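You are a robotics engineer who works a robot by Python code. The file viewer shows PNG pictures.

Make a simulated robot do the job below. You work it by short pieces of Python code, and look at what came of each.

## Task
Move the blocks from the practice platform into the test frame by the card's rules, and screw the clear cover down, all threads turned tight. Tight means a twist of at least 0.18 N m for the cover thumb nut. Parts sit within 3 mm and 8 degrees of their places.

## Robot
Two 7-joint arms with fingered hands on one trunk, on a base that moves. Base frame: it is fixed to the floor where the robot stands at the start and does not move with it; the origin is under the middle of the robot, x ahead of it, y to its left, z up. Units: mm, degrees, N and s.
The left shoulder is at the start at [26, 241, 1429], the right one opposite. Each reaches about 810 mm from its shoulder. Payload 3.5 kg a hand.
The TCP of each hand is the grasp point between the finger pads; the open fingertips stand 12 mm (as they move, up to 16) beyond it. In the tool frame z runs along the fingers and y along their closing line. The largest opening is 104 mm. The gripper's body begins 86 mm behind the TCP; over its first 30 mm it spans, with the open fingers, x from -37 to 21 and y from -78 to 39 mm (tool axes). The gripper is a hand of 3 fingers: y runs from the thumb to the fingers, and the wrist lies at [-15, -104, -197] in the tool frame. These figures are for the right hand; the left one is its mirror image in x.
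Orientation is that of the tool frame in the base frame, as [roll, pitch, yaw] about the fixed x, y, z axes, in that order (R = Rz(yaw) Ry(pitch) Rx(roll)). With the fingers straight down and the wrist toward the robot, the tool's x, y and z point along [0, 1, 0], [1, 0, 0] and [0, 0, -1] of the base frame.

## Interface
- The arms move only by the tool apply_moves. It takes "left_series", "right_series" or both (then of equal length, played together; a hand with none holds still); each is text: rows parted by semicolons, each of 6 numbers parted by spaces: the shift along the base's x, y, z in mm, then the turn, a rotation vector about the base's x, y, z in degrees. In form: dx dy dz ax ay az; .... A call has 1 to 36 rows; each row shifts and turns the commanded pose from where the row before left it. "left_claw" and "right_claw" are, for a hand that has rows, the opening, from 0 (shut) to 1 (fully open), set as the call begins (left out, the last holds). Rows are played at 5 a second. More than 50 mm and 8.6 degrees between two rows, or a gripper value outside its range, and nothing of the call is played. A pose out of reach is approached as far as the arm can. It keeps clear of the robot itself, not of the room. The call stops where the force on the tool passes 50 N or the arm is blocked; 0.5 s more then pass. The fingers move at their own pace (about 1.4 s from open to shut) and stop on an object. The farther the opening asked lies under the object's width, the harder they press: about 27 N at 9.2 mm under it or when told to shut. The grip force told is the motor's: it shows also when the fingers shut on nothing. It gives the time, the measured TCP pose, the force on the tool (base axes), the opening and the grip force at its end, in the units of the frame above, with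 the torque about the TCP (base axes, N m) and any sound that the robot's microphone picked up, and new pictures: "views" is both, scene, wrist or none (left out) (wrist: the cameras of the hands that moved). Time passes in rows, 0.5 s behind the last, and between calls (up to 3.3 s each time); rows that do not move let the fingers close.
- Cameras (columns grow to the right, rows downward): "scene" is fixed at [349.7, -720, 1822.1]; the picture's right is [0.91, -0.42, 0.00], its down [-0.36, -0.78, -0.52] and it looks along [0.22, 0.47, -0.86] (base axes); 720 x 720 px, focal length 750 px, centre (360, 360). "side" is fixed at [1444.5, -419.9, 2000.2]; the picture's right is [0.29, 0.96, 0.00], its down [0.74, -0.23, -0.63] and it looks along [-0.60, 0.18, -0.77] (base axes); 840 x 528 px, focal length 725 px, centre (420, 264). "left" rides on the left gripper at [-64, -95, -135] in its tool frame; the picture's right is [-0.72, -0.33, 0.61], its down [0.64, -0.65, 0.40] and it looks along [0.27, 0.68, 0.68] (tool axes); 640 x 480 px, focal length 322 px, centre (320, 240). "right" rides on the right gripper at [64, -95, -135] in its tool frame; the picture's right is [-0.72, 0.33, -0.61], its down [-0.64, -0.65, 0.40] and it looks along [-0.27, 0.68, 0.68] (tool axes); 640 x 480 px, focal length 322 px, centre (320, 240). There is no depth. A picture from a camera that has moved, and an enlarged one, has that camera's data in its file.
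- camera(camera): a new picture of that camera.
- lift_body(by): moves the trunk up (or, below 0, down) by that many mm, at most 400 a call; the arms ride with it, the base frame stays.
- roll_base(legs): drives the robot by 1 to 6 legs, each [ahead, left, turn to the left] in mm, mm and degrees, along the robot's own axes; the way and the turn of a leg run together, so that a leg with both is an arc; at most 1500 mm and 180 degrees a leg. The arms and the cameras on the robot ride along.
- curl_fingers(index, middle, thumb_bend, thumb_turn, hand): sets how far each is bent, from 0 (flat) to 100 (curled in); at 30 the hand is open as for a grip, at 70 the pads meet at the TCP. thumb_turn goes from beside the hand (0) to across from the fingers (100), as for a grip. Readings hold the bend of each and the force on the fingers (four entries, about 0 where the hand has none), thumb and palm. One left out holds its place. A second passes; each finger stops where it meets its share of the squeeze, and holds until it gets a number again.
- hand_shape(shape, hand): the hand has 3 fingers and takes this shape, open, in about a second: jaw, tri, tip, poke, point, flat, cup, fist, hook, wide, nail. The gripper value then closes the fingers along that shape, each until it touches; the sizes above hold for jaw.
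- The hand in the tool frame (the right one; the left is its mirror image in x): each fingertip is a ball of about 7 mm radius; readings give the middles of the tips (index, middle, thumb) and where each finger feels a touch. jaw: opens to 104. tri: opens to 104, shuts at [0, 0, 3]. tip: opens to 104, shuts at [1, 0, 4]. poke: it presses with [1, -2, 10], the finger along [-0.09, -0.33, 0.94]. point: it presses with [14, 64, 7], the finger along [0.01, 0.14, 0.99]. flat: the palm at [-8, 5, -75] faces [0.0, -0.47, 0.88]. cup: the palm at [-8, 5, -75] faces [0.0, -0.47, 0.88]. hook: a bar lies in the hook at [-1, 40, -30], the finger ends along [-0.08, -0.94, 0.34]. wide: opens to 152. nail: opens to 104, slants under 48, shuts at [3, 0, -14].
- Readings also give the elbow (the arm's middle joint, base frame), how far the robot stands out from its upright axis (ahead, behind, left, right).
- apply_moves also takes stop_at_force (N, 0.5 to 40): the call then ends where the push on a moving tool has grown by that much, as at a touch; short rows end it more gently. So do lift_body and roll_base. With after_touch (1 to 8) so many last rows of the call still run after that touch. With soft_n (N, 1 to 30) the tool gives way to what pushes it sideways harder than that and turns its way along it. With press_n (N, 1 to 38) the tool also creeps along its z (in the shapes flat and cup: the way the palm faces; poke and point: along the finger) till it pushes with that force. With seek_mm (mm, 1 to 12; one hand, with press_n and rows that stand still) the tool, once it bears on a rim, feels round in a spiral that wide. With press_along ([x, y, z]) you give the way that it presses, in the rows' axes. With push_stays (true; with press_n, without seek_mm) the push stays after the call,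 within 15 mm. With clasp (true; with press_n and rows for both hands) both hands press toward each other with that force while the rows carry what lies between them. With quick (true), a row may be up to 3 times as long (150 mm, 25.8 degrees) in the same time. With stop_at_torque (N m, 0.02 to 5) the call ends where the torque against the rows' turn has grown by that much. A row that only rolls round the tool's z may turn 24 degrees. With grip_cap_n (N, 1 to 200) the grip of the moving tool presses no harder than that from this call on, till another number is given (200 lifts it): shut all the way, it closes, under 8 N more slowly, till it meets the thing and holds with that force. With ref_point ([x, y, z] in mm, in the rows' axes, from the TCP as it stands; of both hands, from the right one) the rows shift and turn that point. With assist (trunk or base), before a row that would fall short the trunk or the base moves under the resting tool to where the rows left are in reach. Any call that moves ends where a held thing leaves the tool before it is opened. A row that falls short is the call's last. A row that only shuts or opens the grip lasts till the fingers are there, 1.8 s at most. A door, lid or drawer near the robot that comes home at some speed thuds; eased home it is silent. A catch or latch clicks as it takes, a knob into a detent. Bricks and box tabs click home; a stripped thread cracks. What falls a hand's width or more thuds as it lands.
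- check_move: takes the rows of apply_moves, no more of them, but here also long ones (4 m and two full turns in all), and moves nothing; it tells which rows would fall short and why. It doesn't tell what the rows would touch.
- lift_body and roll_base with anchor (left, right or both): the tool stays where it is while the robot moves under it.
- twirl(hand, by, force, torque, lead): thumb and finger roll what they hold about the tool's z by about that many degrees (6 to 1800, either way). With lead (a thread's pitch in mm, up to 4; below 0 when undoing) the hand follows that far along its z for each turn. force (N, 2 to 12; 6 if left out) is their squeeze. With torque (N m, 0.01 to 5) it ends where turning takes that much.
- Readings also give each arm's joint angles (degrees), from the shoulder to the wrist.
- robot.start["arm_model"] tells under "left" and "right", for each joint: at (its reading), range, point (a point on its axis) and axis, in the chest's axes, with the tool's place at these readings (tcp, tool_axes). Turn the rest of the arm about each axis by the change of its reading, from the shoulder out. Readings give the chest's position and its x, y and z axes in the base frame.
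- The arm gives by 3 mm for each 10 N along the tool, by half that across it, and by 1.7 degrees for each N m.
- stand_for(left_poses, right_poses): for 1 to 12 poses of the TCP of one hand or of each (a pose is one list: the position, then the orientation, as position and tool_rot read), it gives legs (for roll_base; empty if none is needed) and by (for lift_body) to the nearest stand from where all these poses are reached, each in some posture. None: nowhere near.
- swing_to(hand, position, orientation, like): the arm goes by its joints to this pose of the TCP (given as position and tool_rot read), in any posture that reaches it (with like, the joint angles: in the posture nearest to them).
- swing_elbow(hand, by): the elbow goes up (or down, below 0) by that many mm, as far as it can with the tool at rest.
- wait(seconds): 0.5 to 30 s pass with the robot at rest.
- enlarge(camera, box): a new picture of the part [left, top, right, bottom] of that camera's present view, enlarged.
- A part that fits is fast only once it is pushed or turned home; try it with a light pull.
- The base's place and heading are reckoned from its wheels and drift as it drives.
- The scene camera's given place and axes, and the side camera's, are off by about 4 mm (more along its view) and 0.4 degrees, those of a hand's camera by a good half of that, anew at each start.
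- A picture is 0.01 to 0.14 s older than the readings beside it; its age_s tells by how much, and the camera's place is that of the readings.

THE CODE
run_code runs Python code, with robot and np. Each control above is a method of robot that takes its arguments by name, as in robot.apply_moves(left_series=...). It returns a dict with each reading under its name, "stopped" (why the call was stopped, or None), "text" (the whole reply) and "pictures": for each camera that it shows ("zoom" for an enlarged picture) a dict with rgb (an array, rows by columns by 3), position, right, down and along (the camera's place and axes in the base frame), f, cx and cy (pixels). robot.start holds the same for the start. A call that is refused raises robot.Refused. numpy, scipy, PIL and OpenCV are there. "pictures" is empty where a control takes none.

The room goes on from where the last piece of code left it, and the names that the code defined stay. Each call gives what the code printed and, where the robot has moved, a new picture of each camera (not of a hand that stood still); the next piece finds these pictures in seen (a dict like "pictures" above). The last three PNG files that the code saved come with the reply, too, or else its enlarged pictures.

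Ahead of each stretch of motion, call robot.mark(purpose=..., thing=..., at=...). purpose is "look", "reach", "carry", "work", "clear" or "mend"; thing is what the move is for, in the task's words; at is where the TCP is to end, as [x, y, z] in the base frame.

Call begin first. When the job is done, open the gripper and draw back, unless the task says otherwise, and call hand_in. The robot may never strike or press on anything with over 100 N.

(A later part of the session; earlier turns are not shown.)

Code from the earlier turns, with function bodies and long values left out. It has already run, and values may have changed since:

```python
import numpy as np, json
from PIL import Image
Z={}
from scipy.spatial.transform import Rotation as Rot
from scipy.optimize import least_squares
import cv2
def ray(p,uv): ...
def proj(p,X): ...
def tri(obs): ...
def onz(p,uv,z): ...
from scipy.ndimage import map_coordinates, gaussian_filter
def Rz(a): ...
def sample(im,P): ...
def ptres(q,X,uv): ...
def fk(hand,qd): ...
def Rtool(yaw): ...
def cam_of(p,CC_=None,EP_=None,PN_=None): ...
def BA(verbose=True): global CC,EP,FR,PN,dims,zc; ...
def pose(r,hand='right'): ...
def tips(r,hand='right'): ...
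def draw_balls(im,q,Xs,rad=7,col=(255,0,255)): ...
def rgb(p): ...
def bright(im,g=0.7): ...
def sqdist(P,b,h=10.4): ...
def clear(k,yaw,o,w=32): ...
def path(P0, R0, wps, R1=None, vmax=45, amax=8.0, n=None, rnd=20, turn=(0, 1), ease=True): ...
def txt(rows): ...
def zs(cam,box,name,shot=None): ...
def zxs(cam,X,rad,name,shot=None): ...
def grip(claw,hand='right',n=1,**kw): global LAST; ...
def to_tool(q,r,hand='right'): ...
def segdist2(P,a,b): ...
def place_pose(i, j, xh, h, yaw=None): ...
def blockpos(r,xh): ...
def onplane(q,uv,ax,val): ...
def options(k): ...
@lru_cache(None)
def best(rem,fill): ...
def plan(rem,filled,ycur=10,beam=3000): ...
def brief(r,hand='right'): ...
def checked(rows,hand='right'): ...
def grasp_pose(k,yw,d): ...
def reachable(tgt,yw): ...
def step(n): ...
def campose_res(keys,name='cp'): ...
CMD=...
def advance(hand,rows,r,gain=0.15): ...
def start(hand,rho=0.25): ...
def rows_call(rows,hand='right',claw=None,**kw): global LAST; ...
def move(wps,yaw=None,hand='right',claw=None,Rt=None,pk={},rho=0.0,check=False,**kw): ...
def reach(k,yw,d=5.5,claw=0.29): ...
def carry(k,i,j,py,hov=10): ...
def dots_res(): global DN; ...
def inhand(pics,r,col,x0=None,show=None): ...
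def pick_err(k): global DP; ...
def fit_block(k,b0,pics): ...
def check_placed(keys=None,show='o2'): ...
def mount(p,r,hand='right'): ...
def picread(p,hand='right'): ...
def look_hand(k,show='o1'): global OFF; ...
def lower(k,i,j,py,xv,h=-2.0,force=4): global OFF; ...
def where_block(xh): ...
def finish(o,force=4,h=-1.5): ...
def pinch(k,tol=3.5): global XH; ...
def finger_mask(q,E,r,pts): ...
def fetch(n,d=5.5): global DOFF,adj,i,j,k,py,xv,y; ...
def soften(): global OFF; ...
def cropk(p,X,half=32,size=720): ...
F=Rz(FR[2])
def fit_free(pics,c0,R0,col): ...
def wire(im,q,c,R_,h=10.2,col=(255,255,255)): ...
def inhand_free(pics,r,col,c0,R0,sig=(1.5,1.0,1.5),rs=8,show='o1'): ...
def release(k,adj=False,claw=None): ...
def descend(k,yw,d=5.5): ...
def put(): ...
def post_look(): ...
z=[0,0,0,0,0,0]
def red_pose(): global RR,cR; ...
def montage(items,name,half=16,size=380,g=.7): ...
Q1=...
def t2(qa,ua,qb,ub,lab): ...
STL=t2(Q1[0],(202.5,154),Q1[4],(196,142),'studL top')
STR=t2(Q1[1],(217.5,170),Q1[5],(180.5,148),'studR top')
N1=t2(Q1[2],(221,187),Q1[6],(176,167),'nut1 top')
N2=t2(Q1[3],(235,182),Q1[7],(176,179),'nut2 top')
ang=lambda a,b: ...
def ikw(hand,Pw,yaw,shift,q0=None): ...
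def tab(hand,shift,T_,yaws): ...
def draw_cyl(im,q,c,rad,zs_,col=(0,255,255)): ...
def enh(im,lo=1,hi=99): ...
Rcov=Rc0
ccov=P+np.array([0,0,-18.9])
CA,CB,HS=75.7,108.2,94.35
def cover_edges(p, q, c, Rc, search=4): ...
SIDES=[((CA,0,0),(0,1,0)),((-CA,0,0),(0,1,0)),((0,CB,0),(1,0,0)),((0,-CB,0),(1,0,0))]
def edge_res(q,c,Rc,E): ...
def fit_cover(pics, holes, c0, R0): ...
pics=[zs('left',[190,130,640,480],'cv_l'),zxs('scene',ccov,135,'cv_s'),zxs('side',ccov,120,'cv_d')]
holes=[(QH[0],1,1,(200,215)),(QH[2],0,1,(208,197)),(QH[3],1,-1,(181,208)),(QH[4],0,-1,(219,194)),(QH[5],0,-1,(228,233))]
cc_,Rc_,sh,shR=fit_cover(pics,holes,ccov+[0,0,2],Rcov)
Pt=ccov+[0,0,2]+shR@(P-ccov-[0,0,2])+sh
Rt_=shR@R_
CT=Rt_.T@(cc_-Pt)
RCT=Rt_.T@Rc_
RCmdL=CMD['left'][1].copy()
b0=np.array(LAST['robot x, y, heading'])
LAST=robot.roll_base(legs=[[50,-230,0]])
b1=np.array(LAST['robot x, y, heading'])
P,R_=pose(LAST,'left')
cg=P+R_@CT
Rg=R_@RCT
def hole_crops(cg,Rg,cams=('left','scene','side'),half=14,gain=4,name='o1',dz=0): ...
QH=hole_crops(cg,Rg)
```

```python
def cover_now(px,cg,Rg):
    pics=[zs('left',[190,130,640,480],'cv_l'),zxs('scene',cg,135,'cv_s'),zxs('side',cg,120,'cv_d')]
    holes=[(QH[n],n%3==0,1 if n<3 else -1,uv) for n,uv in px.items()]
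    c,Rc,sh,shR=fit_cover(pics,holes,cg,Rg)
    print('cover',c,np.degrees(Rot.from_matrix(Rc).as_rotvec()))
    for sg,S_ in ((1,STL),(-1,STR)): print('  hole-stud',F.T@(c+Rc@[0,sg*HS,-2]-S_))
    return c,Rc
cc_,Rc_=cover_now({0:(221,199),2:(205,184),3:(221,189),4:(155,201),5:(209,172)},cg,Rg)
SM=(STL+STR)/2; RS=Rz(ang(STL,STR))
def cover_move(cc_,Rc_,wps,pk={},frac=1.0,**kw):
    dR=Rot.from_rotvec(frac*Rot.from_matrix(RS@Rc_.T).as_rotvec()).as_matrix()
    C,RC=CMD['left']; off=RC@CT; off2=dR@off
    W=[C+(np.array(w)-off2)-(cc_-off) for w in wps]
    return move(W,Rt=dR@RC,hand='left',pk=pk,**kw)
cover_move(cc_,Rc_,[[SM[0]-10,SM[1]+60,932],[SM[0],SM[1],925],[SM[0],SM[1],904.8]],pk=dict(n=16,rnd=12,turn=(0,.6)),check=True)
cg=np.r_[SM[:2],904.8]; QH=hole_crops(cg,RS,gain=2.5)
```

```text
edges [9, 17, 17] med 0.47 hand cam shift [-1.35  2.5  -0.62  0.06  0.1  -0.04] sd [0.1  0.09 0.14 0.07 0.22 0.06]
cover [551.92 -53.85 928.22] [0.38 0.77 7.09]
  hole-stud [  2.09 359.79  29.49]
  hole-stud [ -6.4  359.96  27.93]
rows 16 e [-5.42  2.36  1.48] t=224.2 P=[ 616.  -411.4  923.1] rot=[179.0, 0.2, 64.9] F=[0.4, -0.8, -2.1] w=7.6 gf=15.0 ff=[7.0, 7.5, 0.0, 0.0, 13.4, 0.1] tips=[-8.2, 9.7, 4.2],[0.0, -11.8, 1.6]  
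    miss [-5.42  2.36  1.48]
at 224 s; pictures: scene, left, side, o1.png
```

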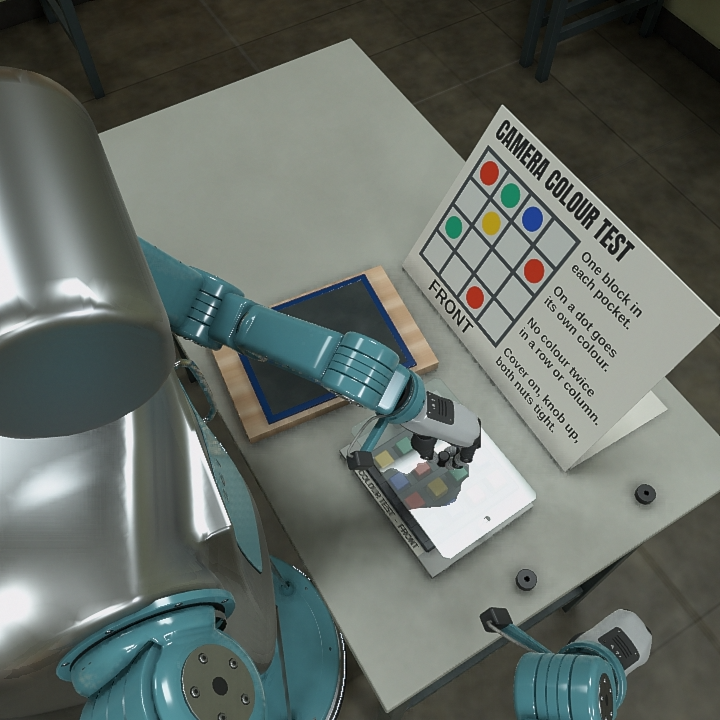

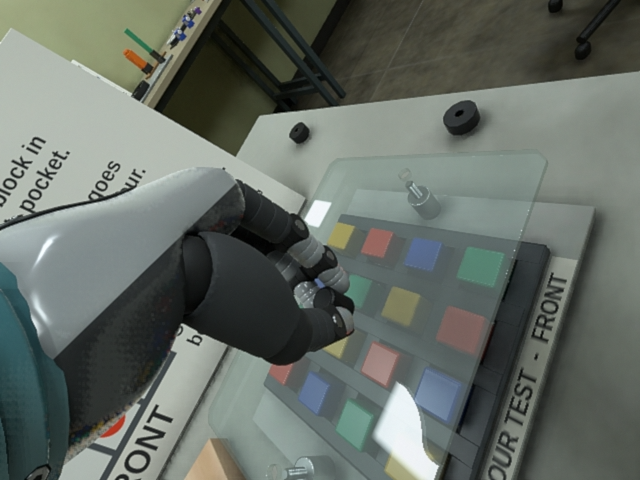

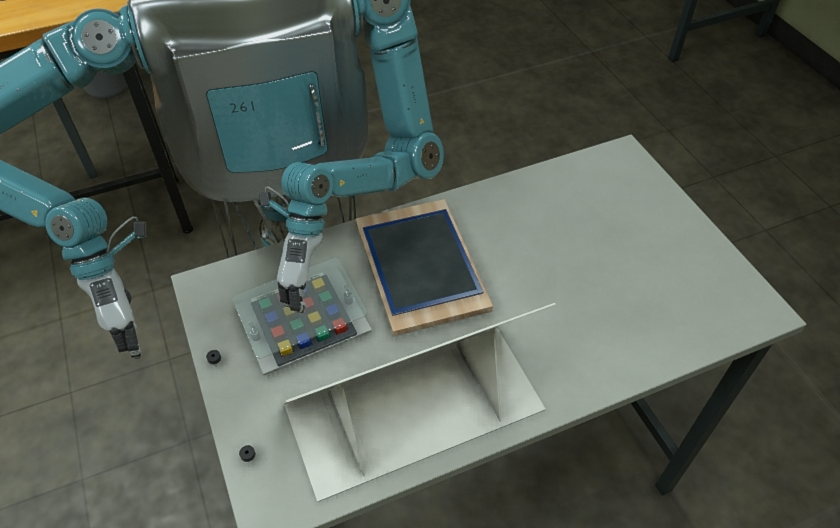

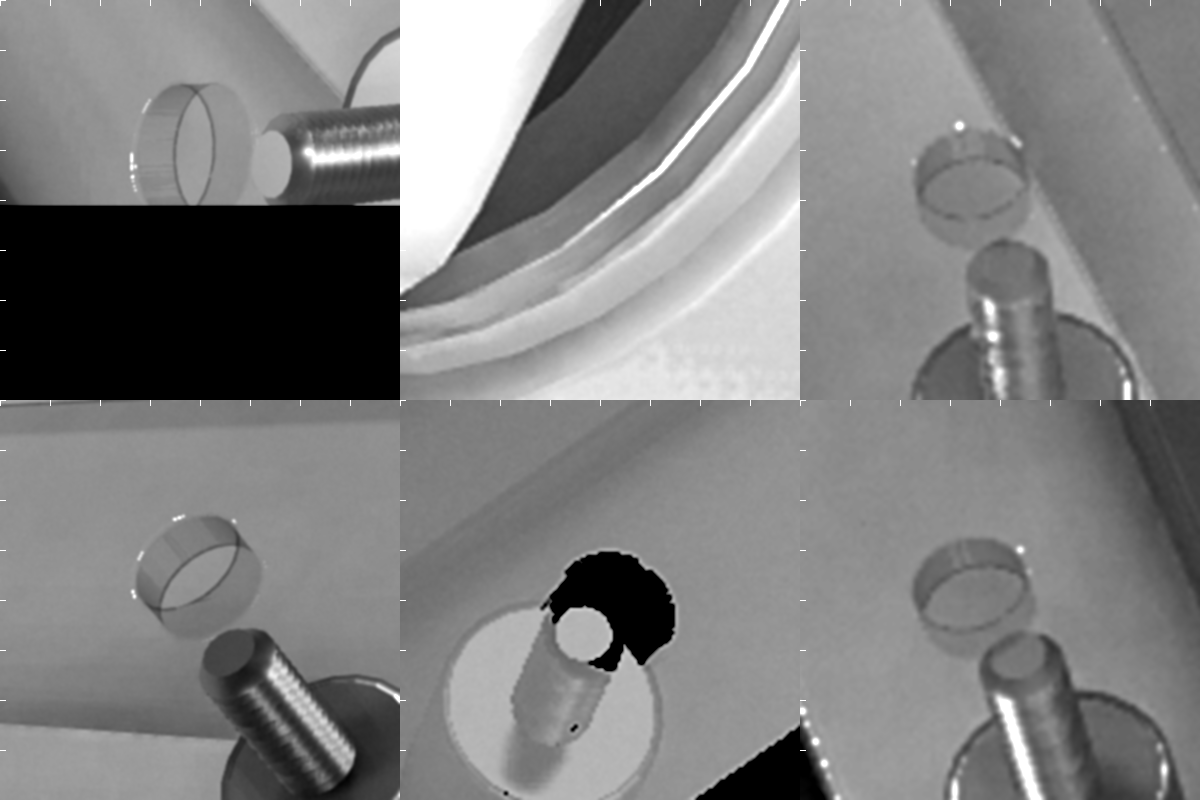

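```python
def pin(q,X_,uv):
    # shift a camera sideways so that X_ falls on uv
    o,d=ray(q,uv); v=X_-o; q2=dict(q); q2['position']=q['position']+(v-d*(v@d)); return q2
def rel(QH,obs):
    H={}
    for sg,S_,lst in ((1,STL,obs[0]),(-1,STR,obs[1])):
        X_,e=tri([(pin(QH[n],S_,su),hu) for n,hu,su in lst]); H[sg]=X_
        print('hole mid - stud top',F.T@(X_-S_),e,[ (QH[n]['position']-pin(QH[n],S_,su)['position']).round(1).tolist() for n,hu,su in lst])
    print('dist',np.linalg.norm(H[1]-H[-1]),'yaw',ang(H[1],H[-1])); return H
H=rel(QH,[[(0,(194,152),(272,164)),(2,(173,189),(206,263))],[(3,(199,177),(230,256)),(5,(173,198),(217,259))]])
print(F.T@(onz(QH[4],(216,208),H[-1][2]+2)-STR))
cc_,Rc_=cover_now({0:(194,152),2:(173,189),3:(199,177),5:(173,198)},(H[1]+H[-1])/2,RS)
```

```text
hole mid - stud top [-0.27 -1.61  9.16] [0.01, 0.01] [[1.2, -1.1, 0.0], [-0.1, -0.1, 0.0]]
hole mid - stud top [-0.65 -1.59  7.73] [0.05, 0.05] [[0.7, 0.5, 0.4], [0.0, -0.1, -0.0]]
dist 188.67133300497196 yaw 9.54426691267769
[-0.3  -1.55  9.73]
edges [19, 12, 22] med 0.58 hand cam shift [-0.99  0.36  2.28 -0.24  0.55  0.11] sd [0.18 0.08 0.25 0.13 0.17 0.09]
cover [ 614.91 -409.94  907.31] [0.05 2.5  9.71]
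  hole-stud [ 0.31 -1.74  8.3 ]
  hole-stud [ 0.45 -1.75  7.29]
at 224 s; pictures: 560_zoom.png, 562_zoom.png, 564_zoom.png
```

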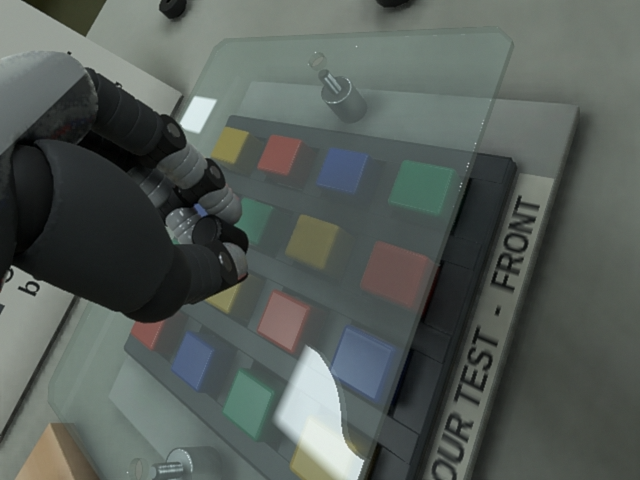

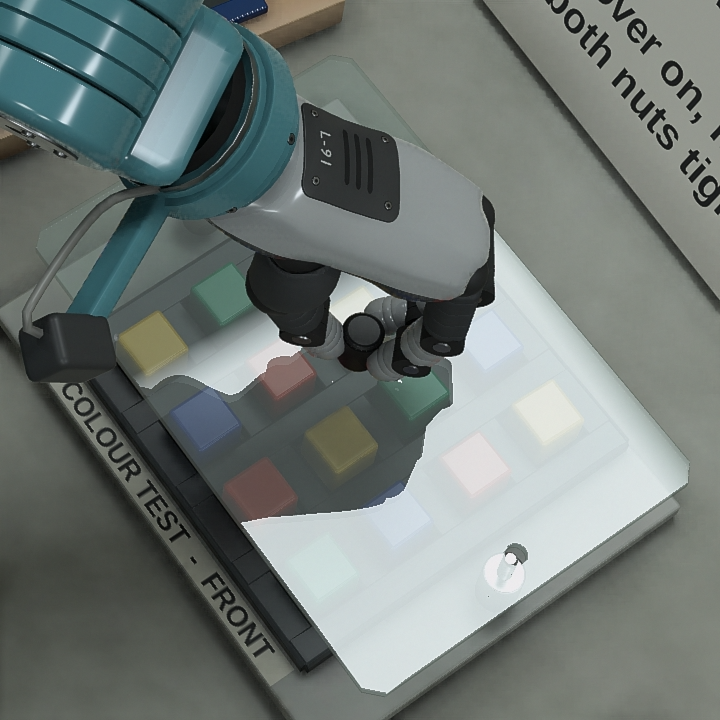

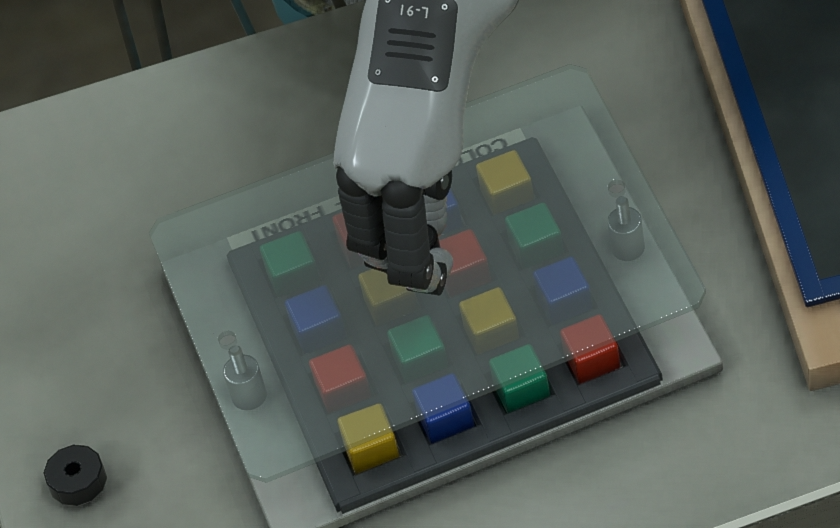

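```python
d=F@np.array([0.3,1.5,0])
robot.mark(purpose="carry",thing="clear cover",at=[614.,-408.,901.])
rows_call([[d[0],d[1],-2.5,-0.3,-0.3,0.08],[0,0,-3,0,0,0],[0,0,-3,0,0,0],[0,0,-4,0,0,0],[0,0,-4,0,0,0],[0,0,-4,0,0,0],[0,0,-4,0,0,0]],hand='left',stop_at_force=5)
cg=np.r_[SM[:2],884]; QH=hole_crops(cg,RS,gain=2.0,dz=4,half=18)
```

```text
e [0. 0. 0.] t=226.4 P=[ 616.7 -410.   901.4] rot=[178.9, 0.1, 64.8] F=[0.3, -0.2, 0.5] w=6.8 gf=14.9 ff=[7.6, 8.9, 0.0, 0.0, 13.8, 0.0] tips=[-8.8, 8.8, 4.4],[-0.2, -12.1, 3.4] stopped in row 7 (left hand): the force on the tool changed by as much as was asked; the c
at 226 s; pictures: scene, left, side, o1.png
```

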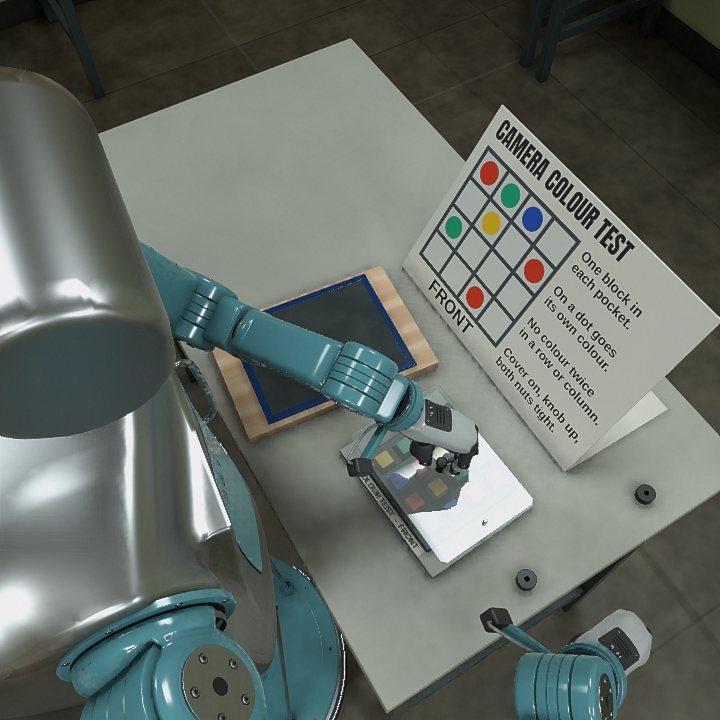

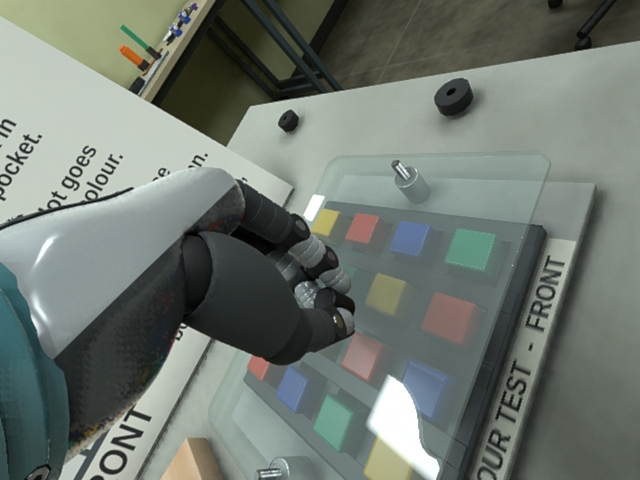

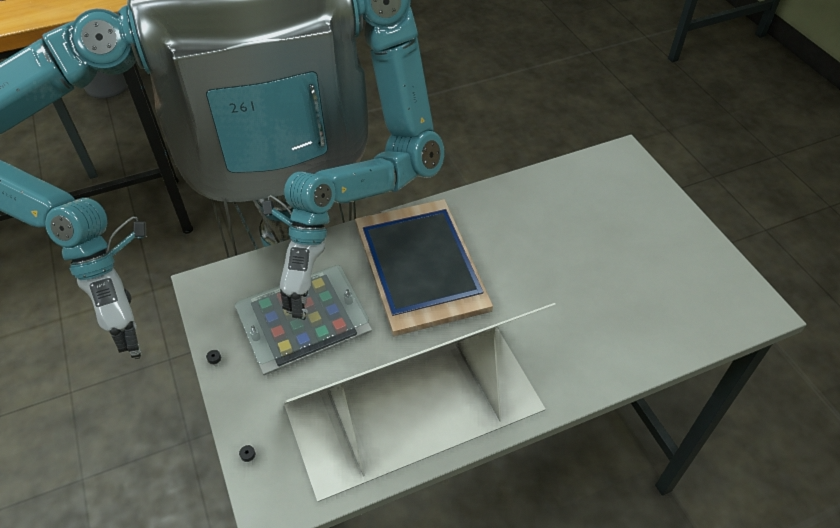

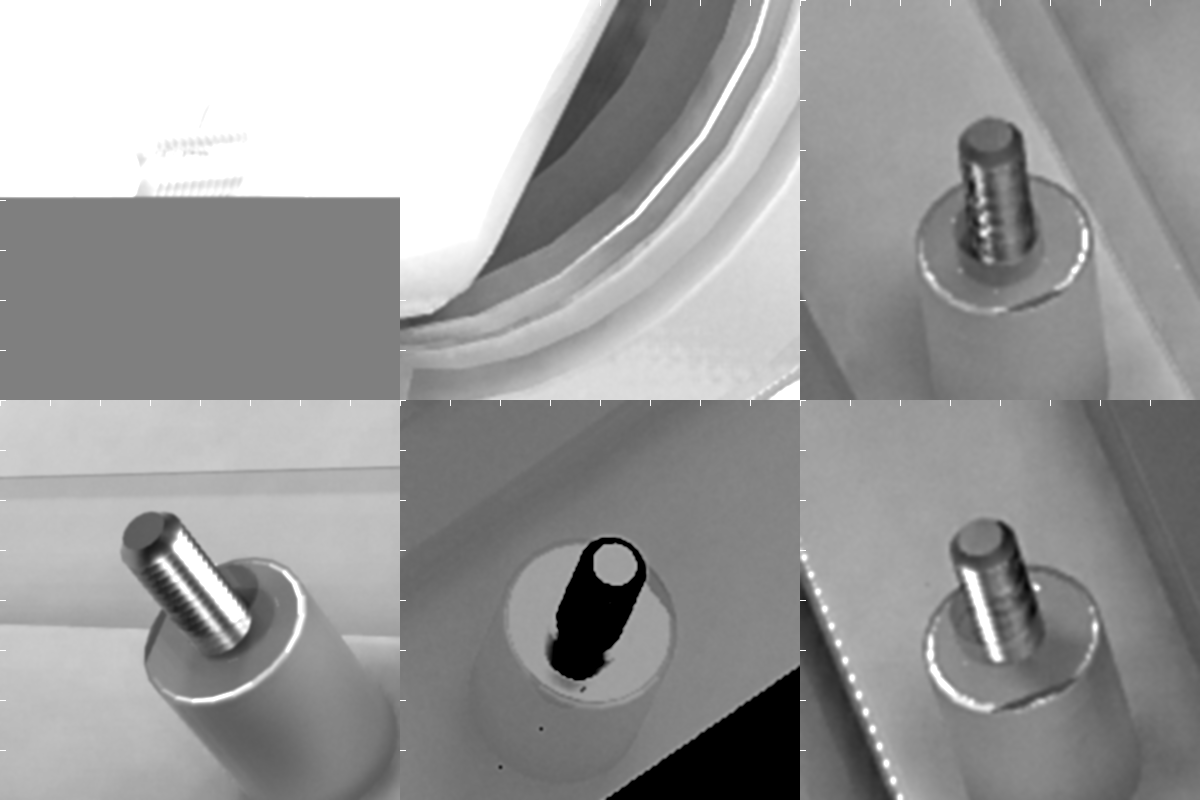

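```python
V1=[(171,64),(236,63),(298,96),(340,152),(350,216),(323,277),(271,314),(206,316),(143,281),(101,226),(92,160),(120,99)]
V2=[(224,62),(291,85),(342,133),(366,194),(353,254),(311,296),(246,304),(181,282),(127,231),(105,169),(118,110),(160,72)]
FL=[]
for q,V,N_ in ((Q1[2],V1,N1),(Q1[3],V2,N2)):
    W=np.array([onz(q,v,N_[2]-.3) for v in V]); c=W.mean(0); d=W-c; a=np.degrees(np.angle(np.mean(np.exp(12j*np.arctan2(d[:,1],d[:,0])))))/12
    FL.append(a+15); print(c,np.linalg.norm(d,axis=1).mean(),'flat normals at',(a+15)%30)
pa=zs('right',[60,175,175,260],'ra'); pb=zs('right',[195,60,300,138],'rb'); pc=zs('right',[0,20,150,132],'rc')
out=[];QN=[]
for p_,X_ in ((pa,N1),(pb,N2)):
    c=cropk(p_,X_,25,500); QN.append(c); im=bright(c['rgb'],.6); im[::50,:6]=255; im[:6,::50]=255; out.append(im)
Image.fromarray(np.hstack(out)).save('o1.png')
```

```text
[ 649.38 -582.85  864.83] 12.754766665869553 flat normals at 6.8366941333348805
[ 856.8  -551.11  864.67] 12.765801088749962 flat normals at 14.144095638631027
at 226 s; pictures: o1.png
```

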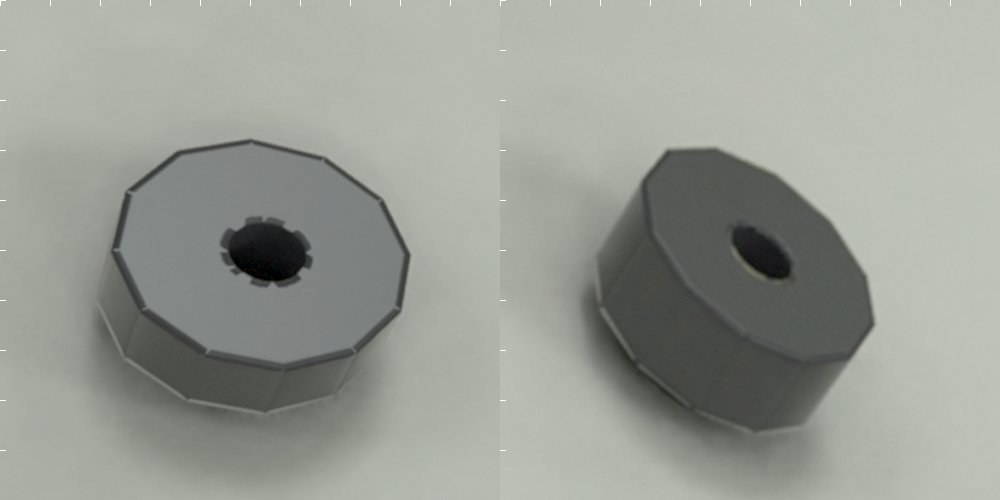

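```python
d1=onz(QN[0],(266,251),N1[2])-N1; d2=onz(QN[1],(262,253),N2[2])-N2; print(d1,d2)
Pp,Rp=pose(picread(pa)); trueR=Pp-np.r_[(0.7*d1+0.3*d2)[:2],0]; print(trueR,pose(LAST)[0],CMD['right'][0])
DRIFT=(0.5*(Pp+pose(LAST)[0])-trueR)*[1,1,0]; print('reading minus world',DRIFT)
CMD['right']=[trueR.copy(),pose(LAST)[1]]
def advance(hand,rows,r,gain=0.1):
    C,RC=CMD[hand]; P,R_=pose(r,hand); P=P-DRIFT
    for w in rows: C=C+w[:3]; RC=Rot.from_rotvec(np.radians(w[3:])).as_matrix()@RC
    if r['stopped']: C=np.r_[C[:2],P[2]] if np.linalg.norm((C-P)[:2])<3.5 else P.copy()
    e=P-C; er=Rot.from_matrix(R_@RC.T).as_rotvec()
    if np.abs(rows).sum()>0: C=C+gain*e; RC=Rot.from_rotvec(0.2*er).as_matrix()@RC
    CMD[hand]=[C,RC]; return e
PL=pose(LAST,'left')[0]; CMD['left']=[PL-DRIFT,pose(LAST,'left')[1]]
robot.mark(purpose="clear",thing="clear cover",at=[614.,-408.,930.])
rows_call([z,[0,0,6,0,0,0],[0,0,20,0,0,0]],hand='left',claw=0.26)
Y1n=FL[0]%30   # 6.8 degrees
NG1=np.r_[N1[:2],859.8]-Rtool(Y1n)@np.array([0.3,-1.0,3.5])
C,RC=CMD['right']; CL,RCL=CMD['left']
rr=path(C,RC,[[NG1[0],NG1[1]-20,925],[NG1[0],NG1[1],900],[NG1[0],NG1[1],882]],Rtool(Y1n),n=10,rnd=20)
rl=path(CL,RCL,[[610,-380,975],[570,-90,965]],Rtool(-22),n=10,rnd=30)
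print(np.linalg.norm(rl[:,:3],axis=1).max())
t=robot.check_move(left_series=txt(rl),right_series=txt(rr))['text'].split('\n')[0]; print(t); assert 'every row' in t
robot.mark(purpose="reach",thing="cover thumb nut",at=NG1.tolist())
LAST=robot.apply_moves(left_series=txt(rl),right_series=txt(rr),right_claw=0.35)
print(advance('left',rl,LAST),advance('right',rr,LAST)); brief(LAST)
```

```text
[ 1.03 -0.91  0.  ] [ 1.17 -0.78  0.  ]
[ 641.85 -696.97  954.58] [ 643.1 -698.8  954.6] [ 644.05 -701.88  955.06]
reading minus world [ 1.16 -1.35  0.  ]
e [-2.1  1.4 -0.8] t=228.4 P=[ 614.6 -408.6  926.6] rot=[179.1, 0.2, 64.8] F=[0.2, -0.3, -0.3] w=25.8 gf=0.0 ff=[0.1, 0.0, 0.1, 0.0, 0.0, 0.0] tips=[-9.5, 20.5, 4.0],[0.1, -21.8, 2.7]  
45.60366369807555
every row is in reach
[-1.96 -0.45  1.  ] [-1.46 -0.05  0.7 ]
t=230.9 P=[ 650.1 -584.4  882.7] rot=[179.9, 0.0, 96.7] F=[0.3, -0.7, -0.4] w=34.7 gf=0.2 ff=[0.0, 0.0, 0.0, 0.0, 0.0, 0.0] tips=[-0.2, 25.1, 3.8],[-0.1, -26.0, 3.0]
at 231 s; pictures: scene, right, left, side
```

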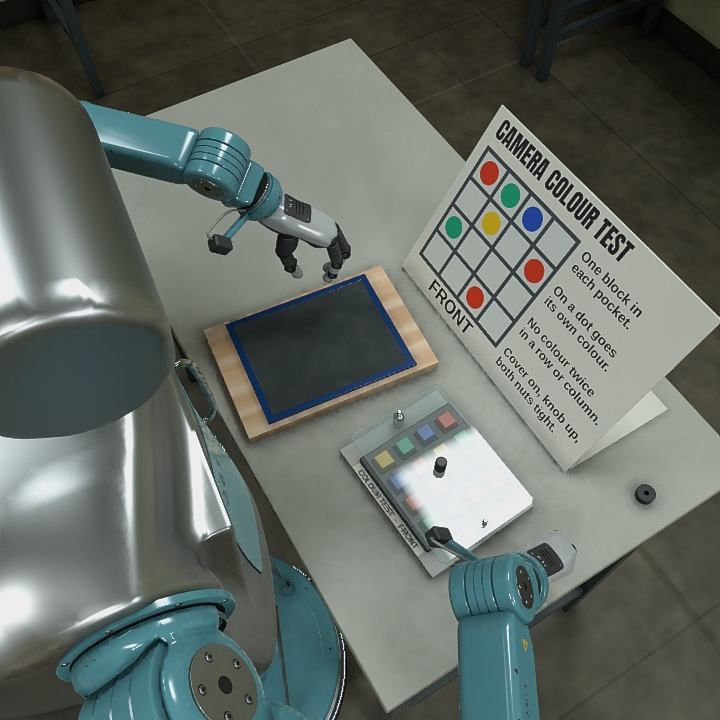

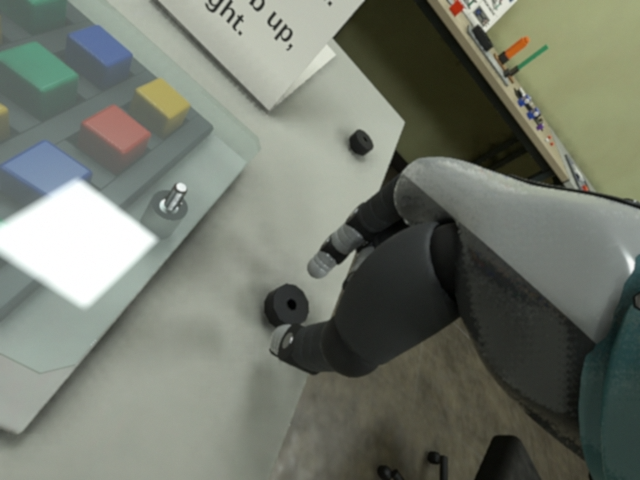

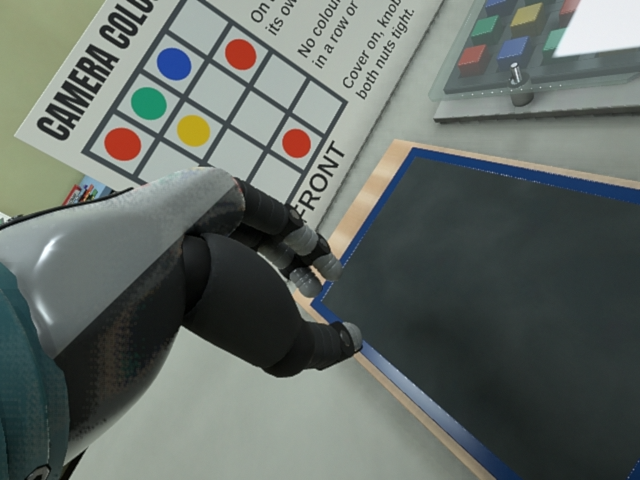

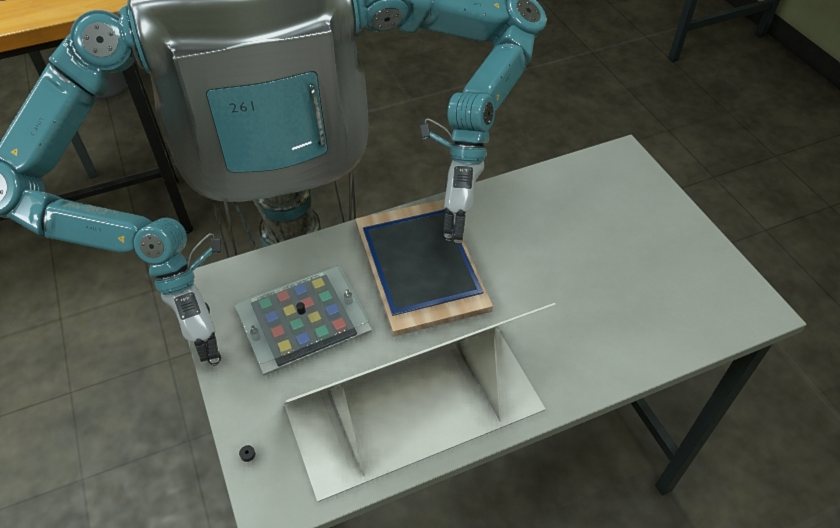

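```python
def marks(items,name='o1',half=20,size=500,g=.55,cam='right'):
    out=[];QN=[]
    for X_ in items:
        p_=zxs(cam,X_+DRIFT,half*.8,'mk'); c=cropk(p_,X_+DRIFT,half,size); QN.append(c); im=bright(c['rgb'],g); im[::50,:6]=255; im[:6,::50]=255; out.append(im)
    Image.fromarray(np.hstack(out)).save(name+'.png'); return QN
QN=marks([N1,STR,N2])
```

```text
at 231 s; pictures: o1.png
```

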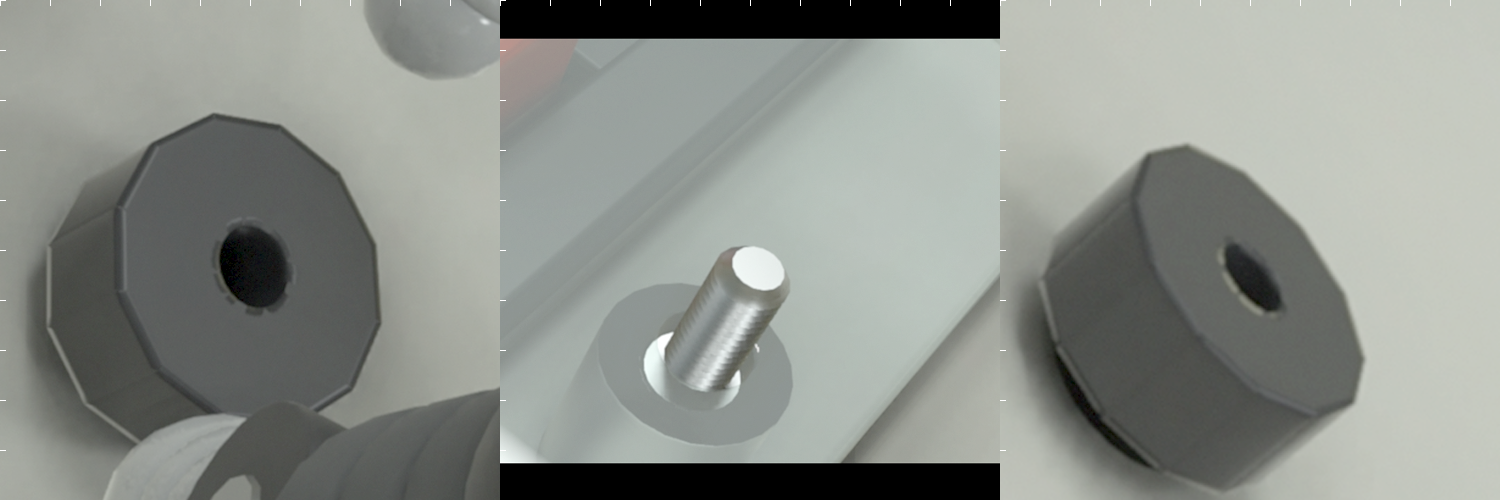

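```python
def truepose(QN,Xs,uvs,sg=None):
    p=Z['mk']; P,R_=pose(picread(p)); sg=sg or [.15]*len(Xs)
    def cq(q,x):
        Rr=Rot.from_rotvec(np.radians(x[3:])).as_matrix(); o=dict(q); o['position']=P+Rr@(q['position']-P)+x[:3]
        for a in('right','down','along'): o[a]=Rr@q[a]
        return o
    s=least_squares(lambda x:np.concatenate([ptres(cq(q,x),X_,np.array(u,float))/s_ for q,X_,u,s_ in zip(QN,Xs,uvs,sg)]+[(x[:3]+DRIFT)/1.2,x[3:]/.2]),np.zeros(6))
    print('shift',s.x,'res',s.fun[:2*len(Xs)].round(1))
    return P+s.x[:3],Rot.from_rotvec(np.radians(s.x[3:])).as_matrix()@R_
Pt,Rt_=truepose(QN,[N1,STR,N2],[(253,266),(259,269),(253,279)],[.15,.15,.4]); u=Pt-CMD['right'][0]; print('true-cmd',u)
move([NG1-0.7*u],yaw=Y1n,pk=dict(n=3),stop_at_force=5)
QN=marks([N1,STR,N2])
```

```text
shift [-1.08  2.71  1.12 -0.   -0.05  0.11] res [ 0.1  0.1 -0.1 -0.1 -0.1 -0.3]
true-cmd [-1.64  0.83  0.68]
rows 3 e [-0.01 -0.06  0.48] t=232.1 P=[ 652.7 -585.   863.3] rot=[179.9, 0.0, 96.7] F=[0.3, 0.4, 0.5] w=34.7 gf=0.0 ff=[0.1, 0.0, 0.0, 0.1, 0.0, 0.0] tips=[-0.2, 25.1, 3.8],[-0.1, -26.0, 3.0]  
    miss [ 1.16 -1.42  0.48]
at 232 s; pictures: scene, right, side, o1.png
```

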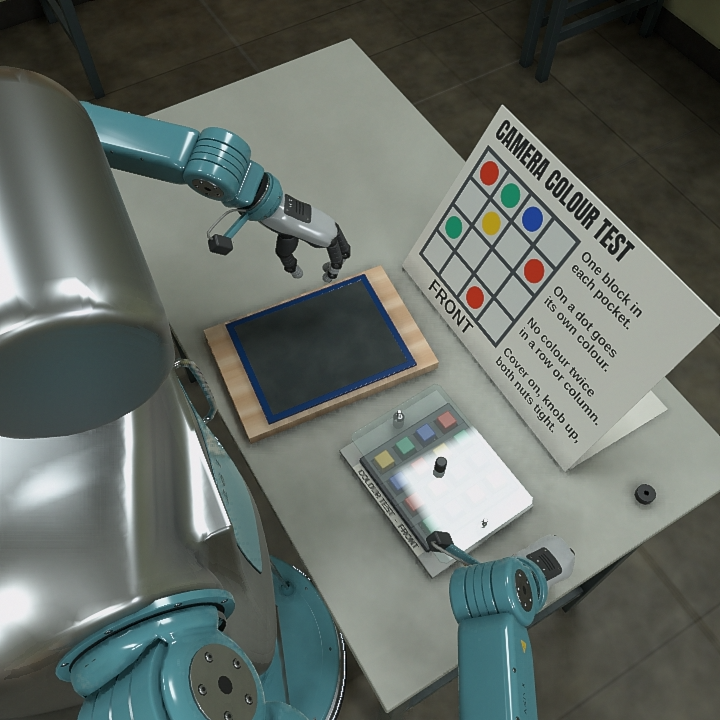

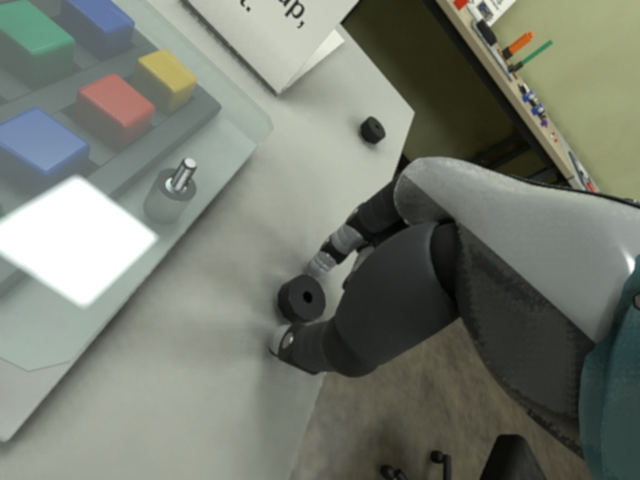

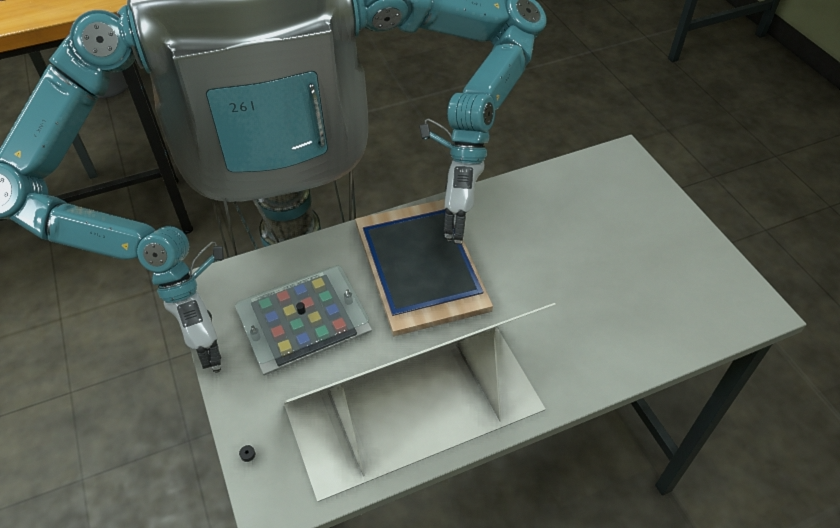

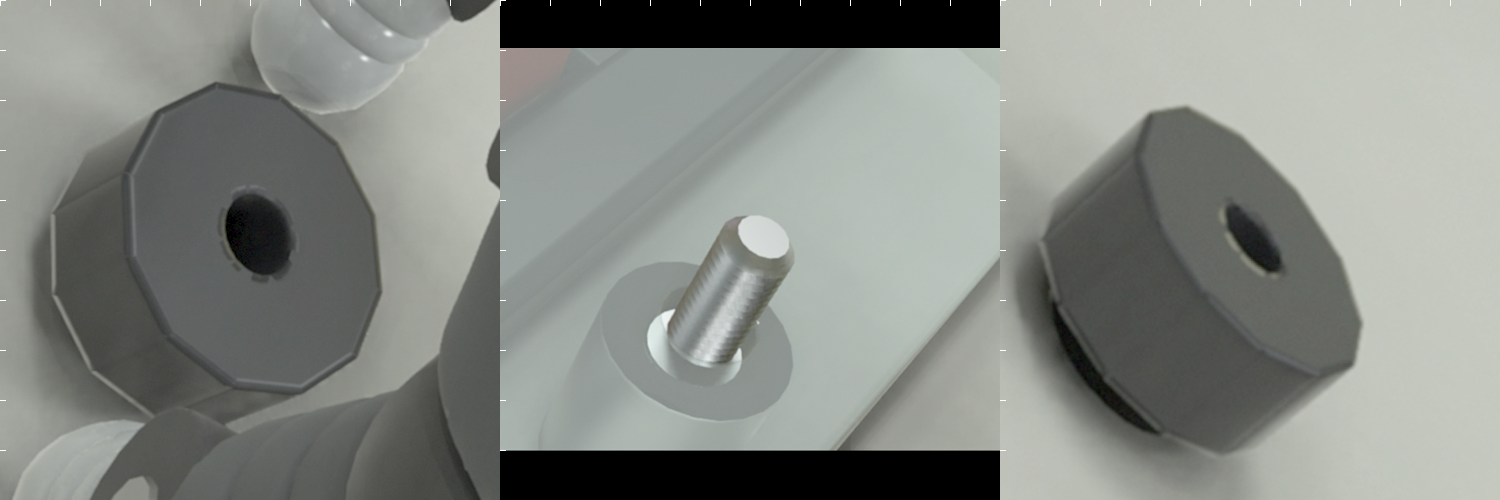

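```python
print(CMD['right'])
print(truepose(QN,[N1,STR,N2],[(258,233),(263,237),(253,238)],[.15,.15,.4]))
```

```text
[array([ 651.54, -583.59,  862.87]), array([[-0.12,  0.99,  0.  ],
       [ 0.99,  0.12,  0.  ],
       [-0.  ,  0.  , -1.  ]])]
shift [-2.68  1.06 -0.32 -0.06 -0.05 -0.03] res [ 0.1  0.  -0.2  0.   0.2  0.1]
(array([ 651.17, -583.37,  863.7 ]), array([[-0.12,  0.99,  0.  ],
       [ 0.99,  0.12,  0.  ],
       [ 0.  ,  0.  , -1.  ]]))
at 232 s; pictures: none, as the robot has not moved
```

```python
grip(0.0,grip_cap_n=8)
print(LAST['text'])
QN=marks([N1,STR,N2])
```

```text
t=233.6 P=[ 652.6 -585.   863.3] rot=[179.9, 0.0, 96.7] F=[-1.5, 0.2, 0.6] w=17.7 gf=7.6 ff=[7.7, 0.0, 0.0, 0.1, 7.8, 0.0] tips=[-0.4, 14.7, 4.4],[0.1, -18.9, 2.6]  
time: 233.6
left_position: [569.2, -91.7, 965.7]
left_tool_rot: [179.7, 0.1, 67.8]
left_force: [0.3, -0.6, 0.1]
left_mean force: [-0.22, 0.01, -0.04]
left_ft_torque: [0.02, 0.0, 0.0]
left_gripper_width: 25.8
left_finger_force: 0.0
left_shape: tri
left_bend: [59.0, 60.0, 60.0, 100.0]
left_finger forces: [0.0, 0.0, 0.1, 0.0, 0.1, 0.1]
left_fingertips: [[-9.5, 20.5, 4.0], [8.8, 21.2, 4.3], [0.1, -21.8, 2.7]]
left_joint angles: [-13.9, 68.8, -2.3, 136.4, 45.9, -56.2, 25.5]
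left_elbow: [257.2, 132.8, 1174.1]
right_position: [652.6, -585.0, 863.3]
right_tool_rot: [179.9, 0.0, 96.7]
right_force: [-1.5, 0.2, 0.6]
right_mean force: [0.04, 0.1, 0.26]
right_ft_torque: [0.05, -0.01, 0.02]
right_gripper_width: 17.7
right_finger_force: 7.6
right_shape: tip
right_bend: [63.0, 97.0, 62.0, 100.0]
right_finger forces: [7.7, 0.0, 0.0, 0.1, 7.8, 0.0]
right_fingertips: [[-0.4, 14.7, 4.4], [-8.9, -4.1, -53.1], [0.1, -18.9, 2.6]]
right_touch: [[-0.2, 10.3, 4.2], -, [-0.5, -13.0, 3.0]]
right_joint angles: [41.5, 50.2, -72.2, 114.1, 16.8, -62.2, 66.0]
right_elbow: [399.2, -840.0, 1120.1]
right joints allow a turn about the tool's z of: [70.0, -50.0]
trunk travel left (down, up): [-381.0, 373.0]
robot x, y, heading: [220.7, -386.0, -0.1]
stands out: [478.0, 240.0, 597.0, 524.0]
chest position: [244.6, -385.2, 1286.9]
chest axes: [[0.9974, -0.0003, -0.0715], [0.0003, 1.0, 0.0], [0.0715, 0.0, 0.9974]]
at 234 s; pictures: scene, right, side, o1.png
```

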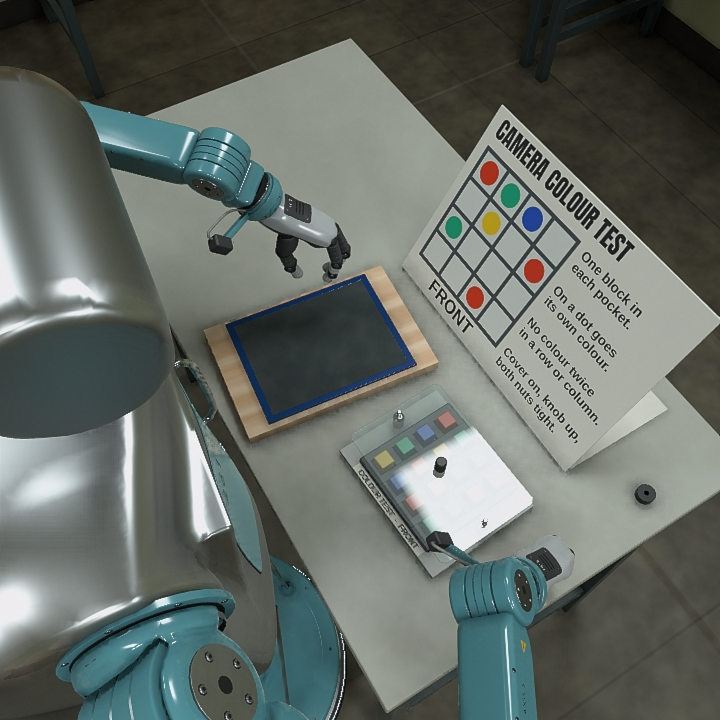

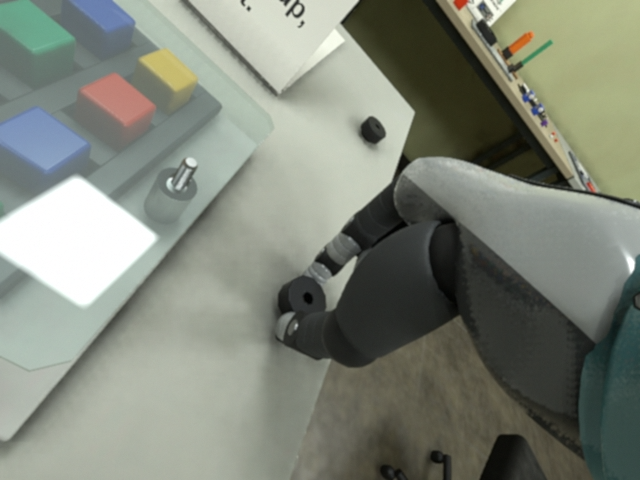

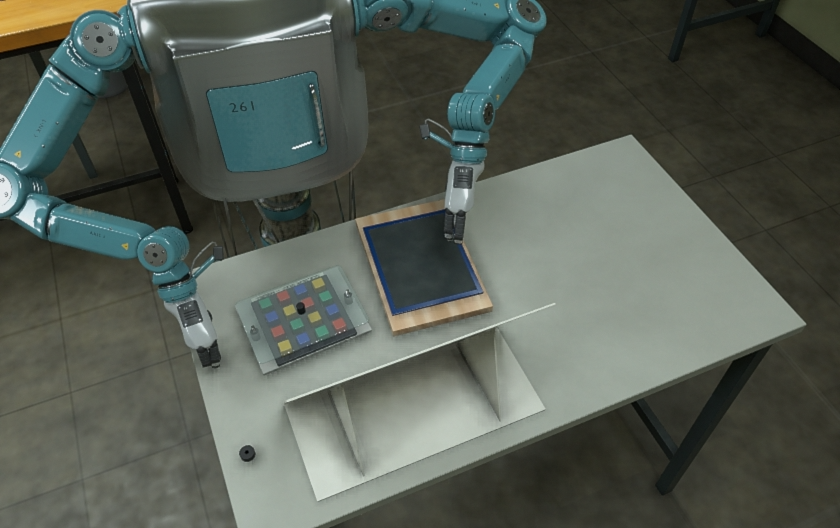

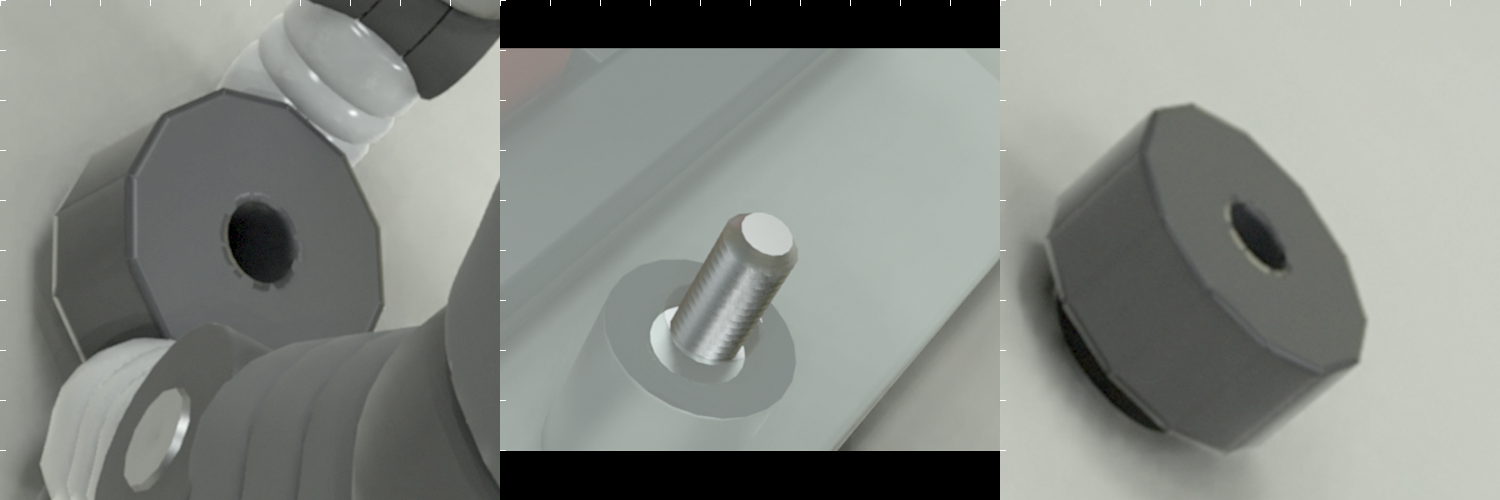

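```python
def nut_in_tool(QN,iref,Xref,uvref,inut,uvnut,ztool):
    # nut top centre in the tool frame, from its pixel and its known tool z
    p=Z['mk']; P,R_=pose(picread(p)); o,d=ray(QN[inut],uvnut)
    ot=R_.T@(o-P); dt=R_.T@d; s=(ztool-ot[2])/dt[2]; return ot+s*dt
Pt,Rt_=truepose(QN,[STR,N2],[(267,234),(258,236)],[.15,.4]) if False else (None,None)
Pt,Rt_=truepose([QN[1],QN[2]],[STR,N2],[(267,234),(258,236)],[.15,.4])
print(Pt)
zt=-(N1[2]-863.6)
NT=nut_in_tool(QN,1,STR,None,0,(261,241),zt); print('nut top in tool',NT)
print('nut world',Pt+Rt_@NT, N1)
yawR=6.8
HOV=STR+np.array([0,0,15.3+4.0])-Rtool(yawR)@NT
print(HOV, CMD['right'][0], DRIFT)
```

```text
shift [-2.73  1.19 -0.84 -0.05 -0.08 -0.02] res [-0.2  0.1  0.2  0.1]
[ 651.01 -583.24  863.18]
nut top in tool [ 0.28 -2.11 -1.53]
nut world [ 648.88 -583.22  864.7 ] [ 649.37 -582.82  865.13]
[ 632.12 -501.32  915.36] [ 651.54 -583.59  862.87] [ 1.16 -1.35  0.  ]
at 234 s; pictures: none, as the robot has not moved
```

```python
robot.mark(purpose='carry',thing='cover thumb nut',at=[float(v) for v in HOV.round(0)])
C0=CMD['right'][0].copy(); T=HOV+np.array([.3,-.2,0])
move([[C0[0],C0[1],926],[T[0],T[1],926],T],yaw=yawR,pk=dict(vmax=20,rnd=14),check=True)
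NW=STR+np.array([0,0,19.3])
p_=zxs('right',STR+np.array([0,0,8])+DRIFT,22,'mk'); QA=cropk(p_,STR+np.array([0,0,8])+DRIFT,25,750)
p2=zxs('side',STR+np.array([0,0,8]),30,'sd'); QB=cropk(p2,STR+np.array([0,0,8]),25,750)
Image.fromarray(np.hstack([bright(QA['rgb'],.55),bright(QB['rgb'],.6)])).save('o1.png')
for q in (QA,): print(proj(q,STR+DRIFT),proj(q,NW+DRIFT))
print(proj(QB,STR),proj(QB,NW))
```

```text
rows 10 e [1.12 0.87 0.94] t=236.0 P=[ 634.7 -502.   916.3] rot=[180.0, 0.0, 96.7] F=[0.6, -0.2, 0.1] w=17.7 gf=8.5 ff=[7.9, 0.0, 0.0, 0.0, 8.0, 0.0] tips=[-0.4, 14.7, 4.4],[0.1, -18.9, 2.6]  
    miss [ 2.28 -0.48  0.94]
[309.19 405.93] [474.97 328.02]
[396.67 443.  ] [344.05 277.86]
at 236 s; pictures: scene, right, side, o1.png
```

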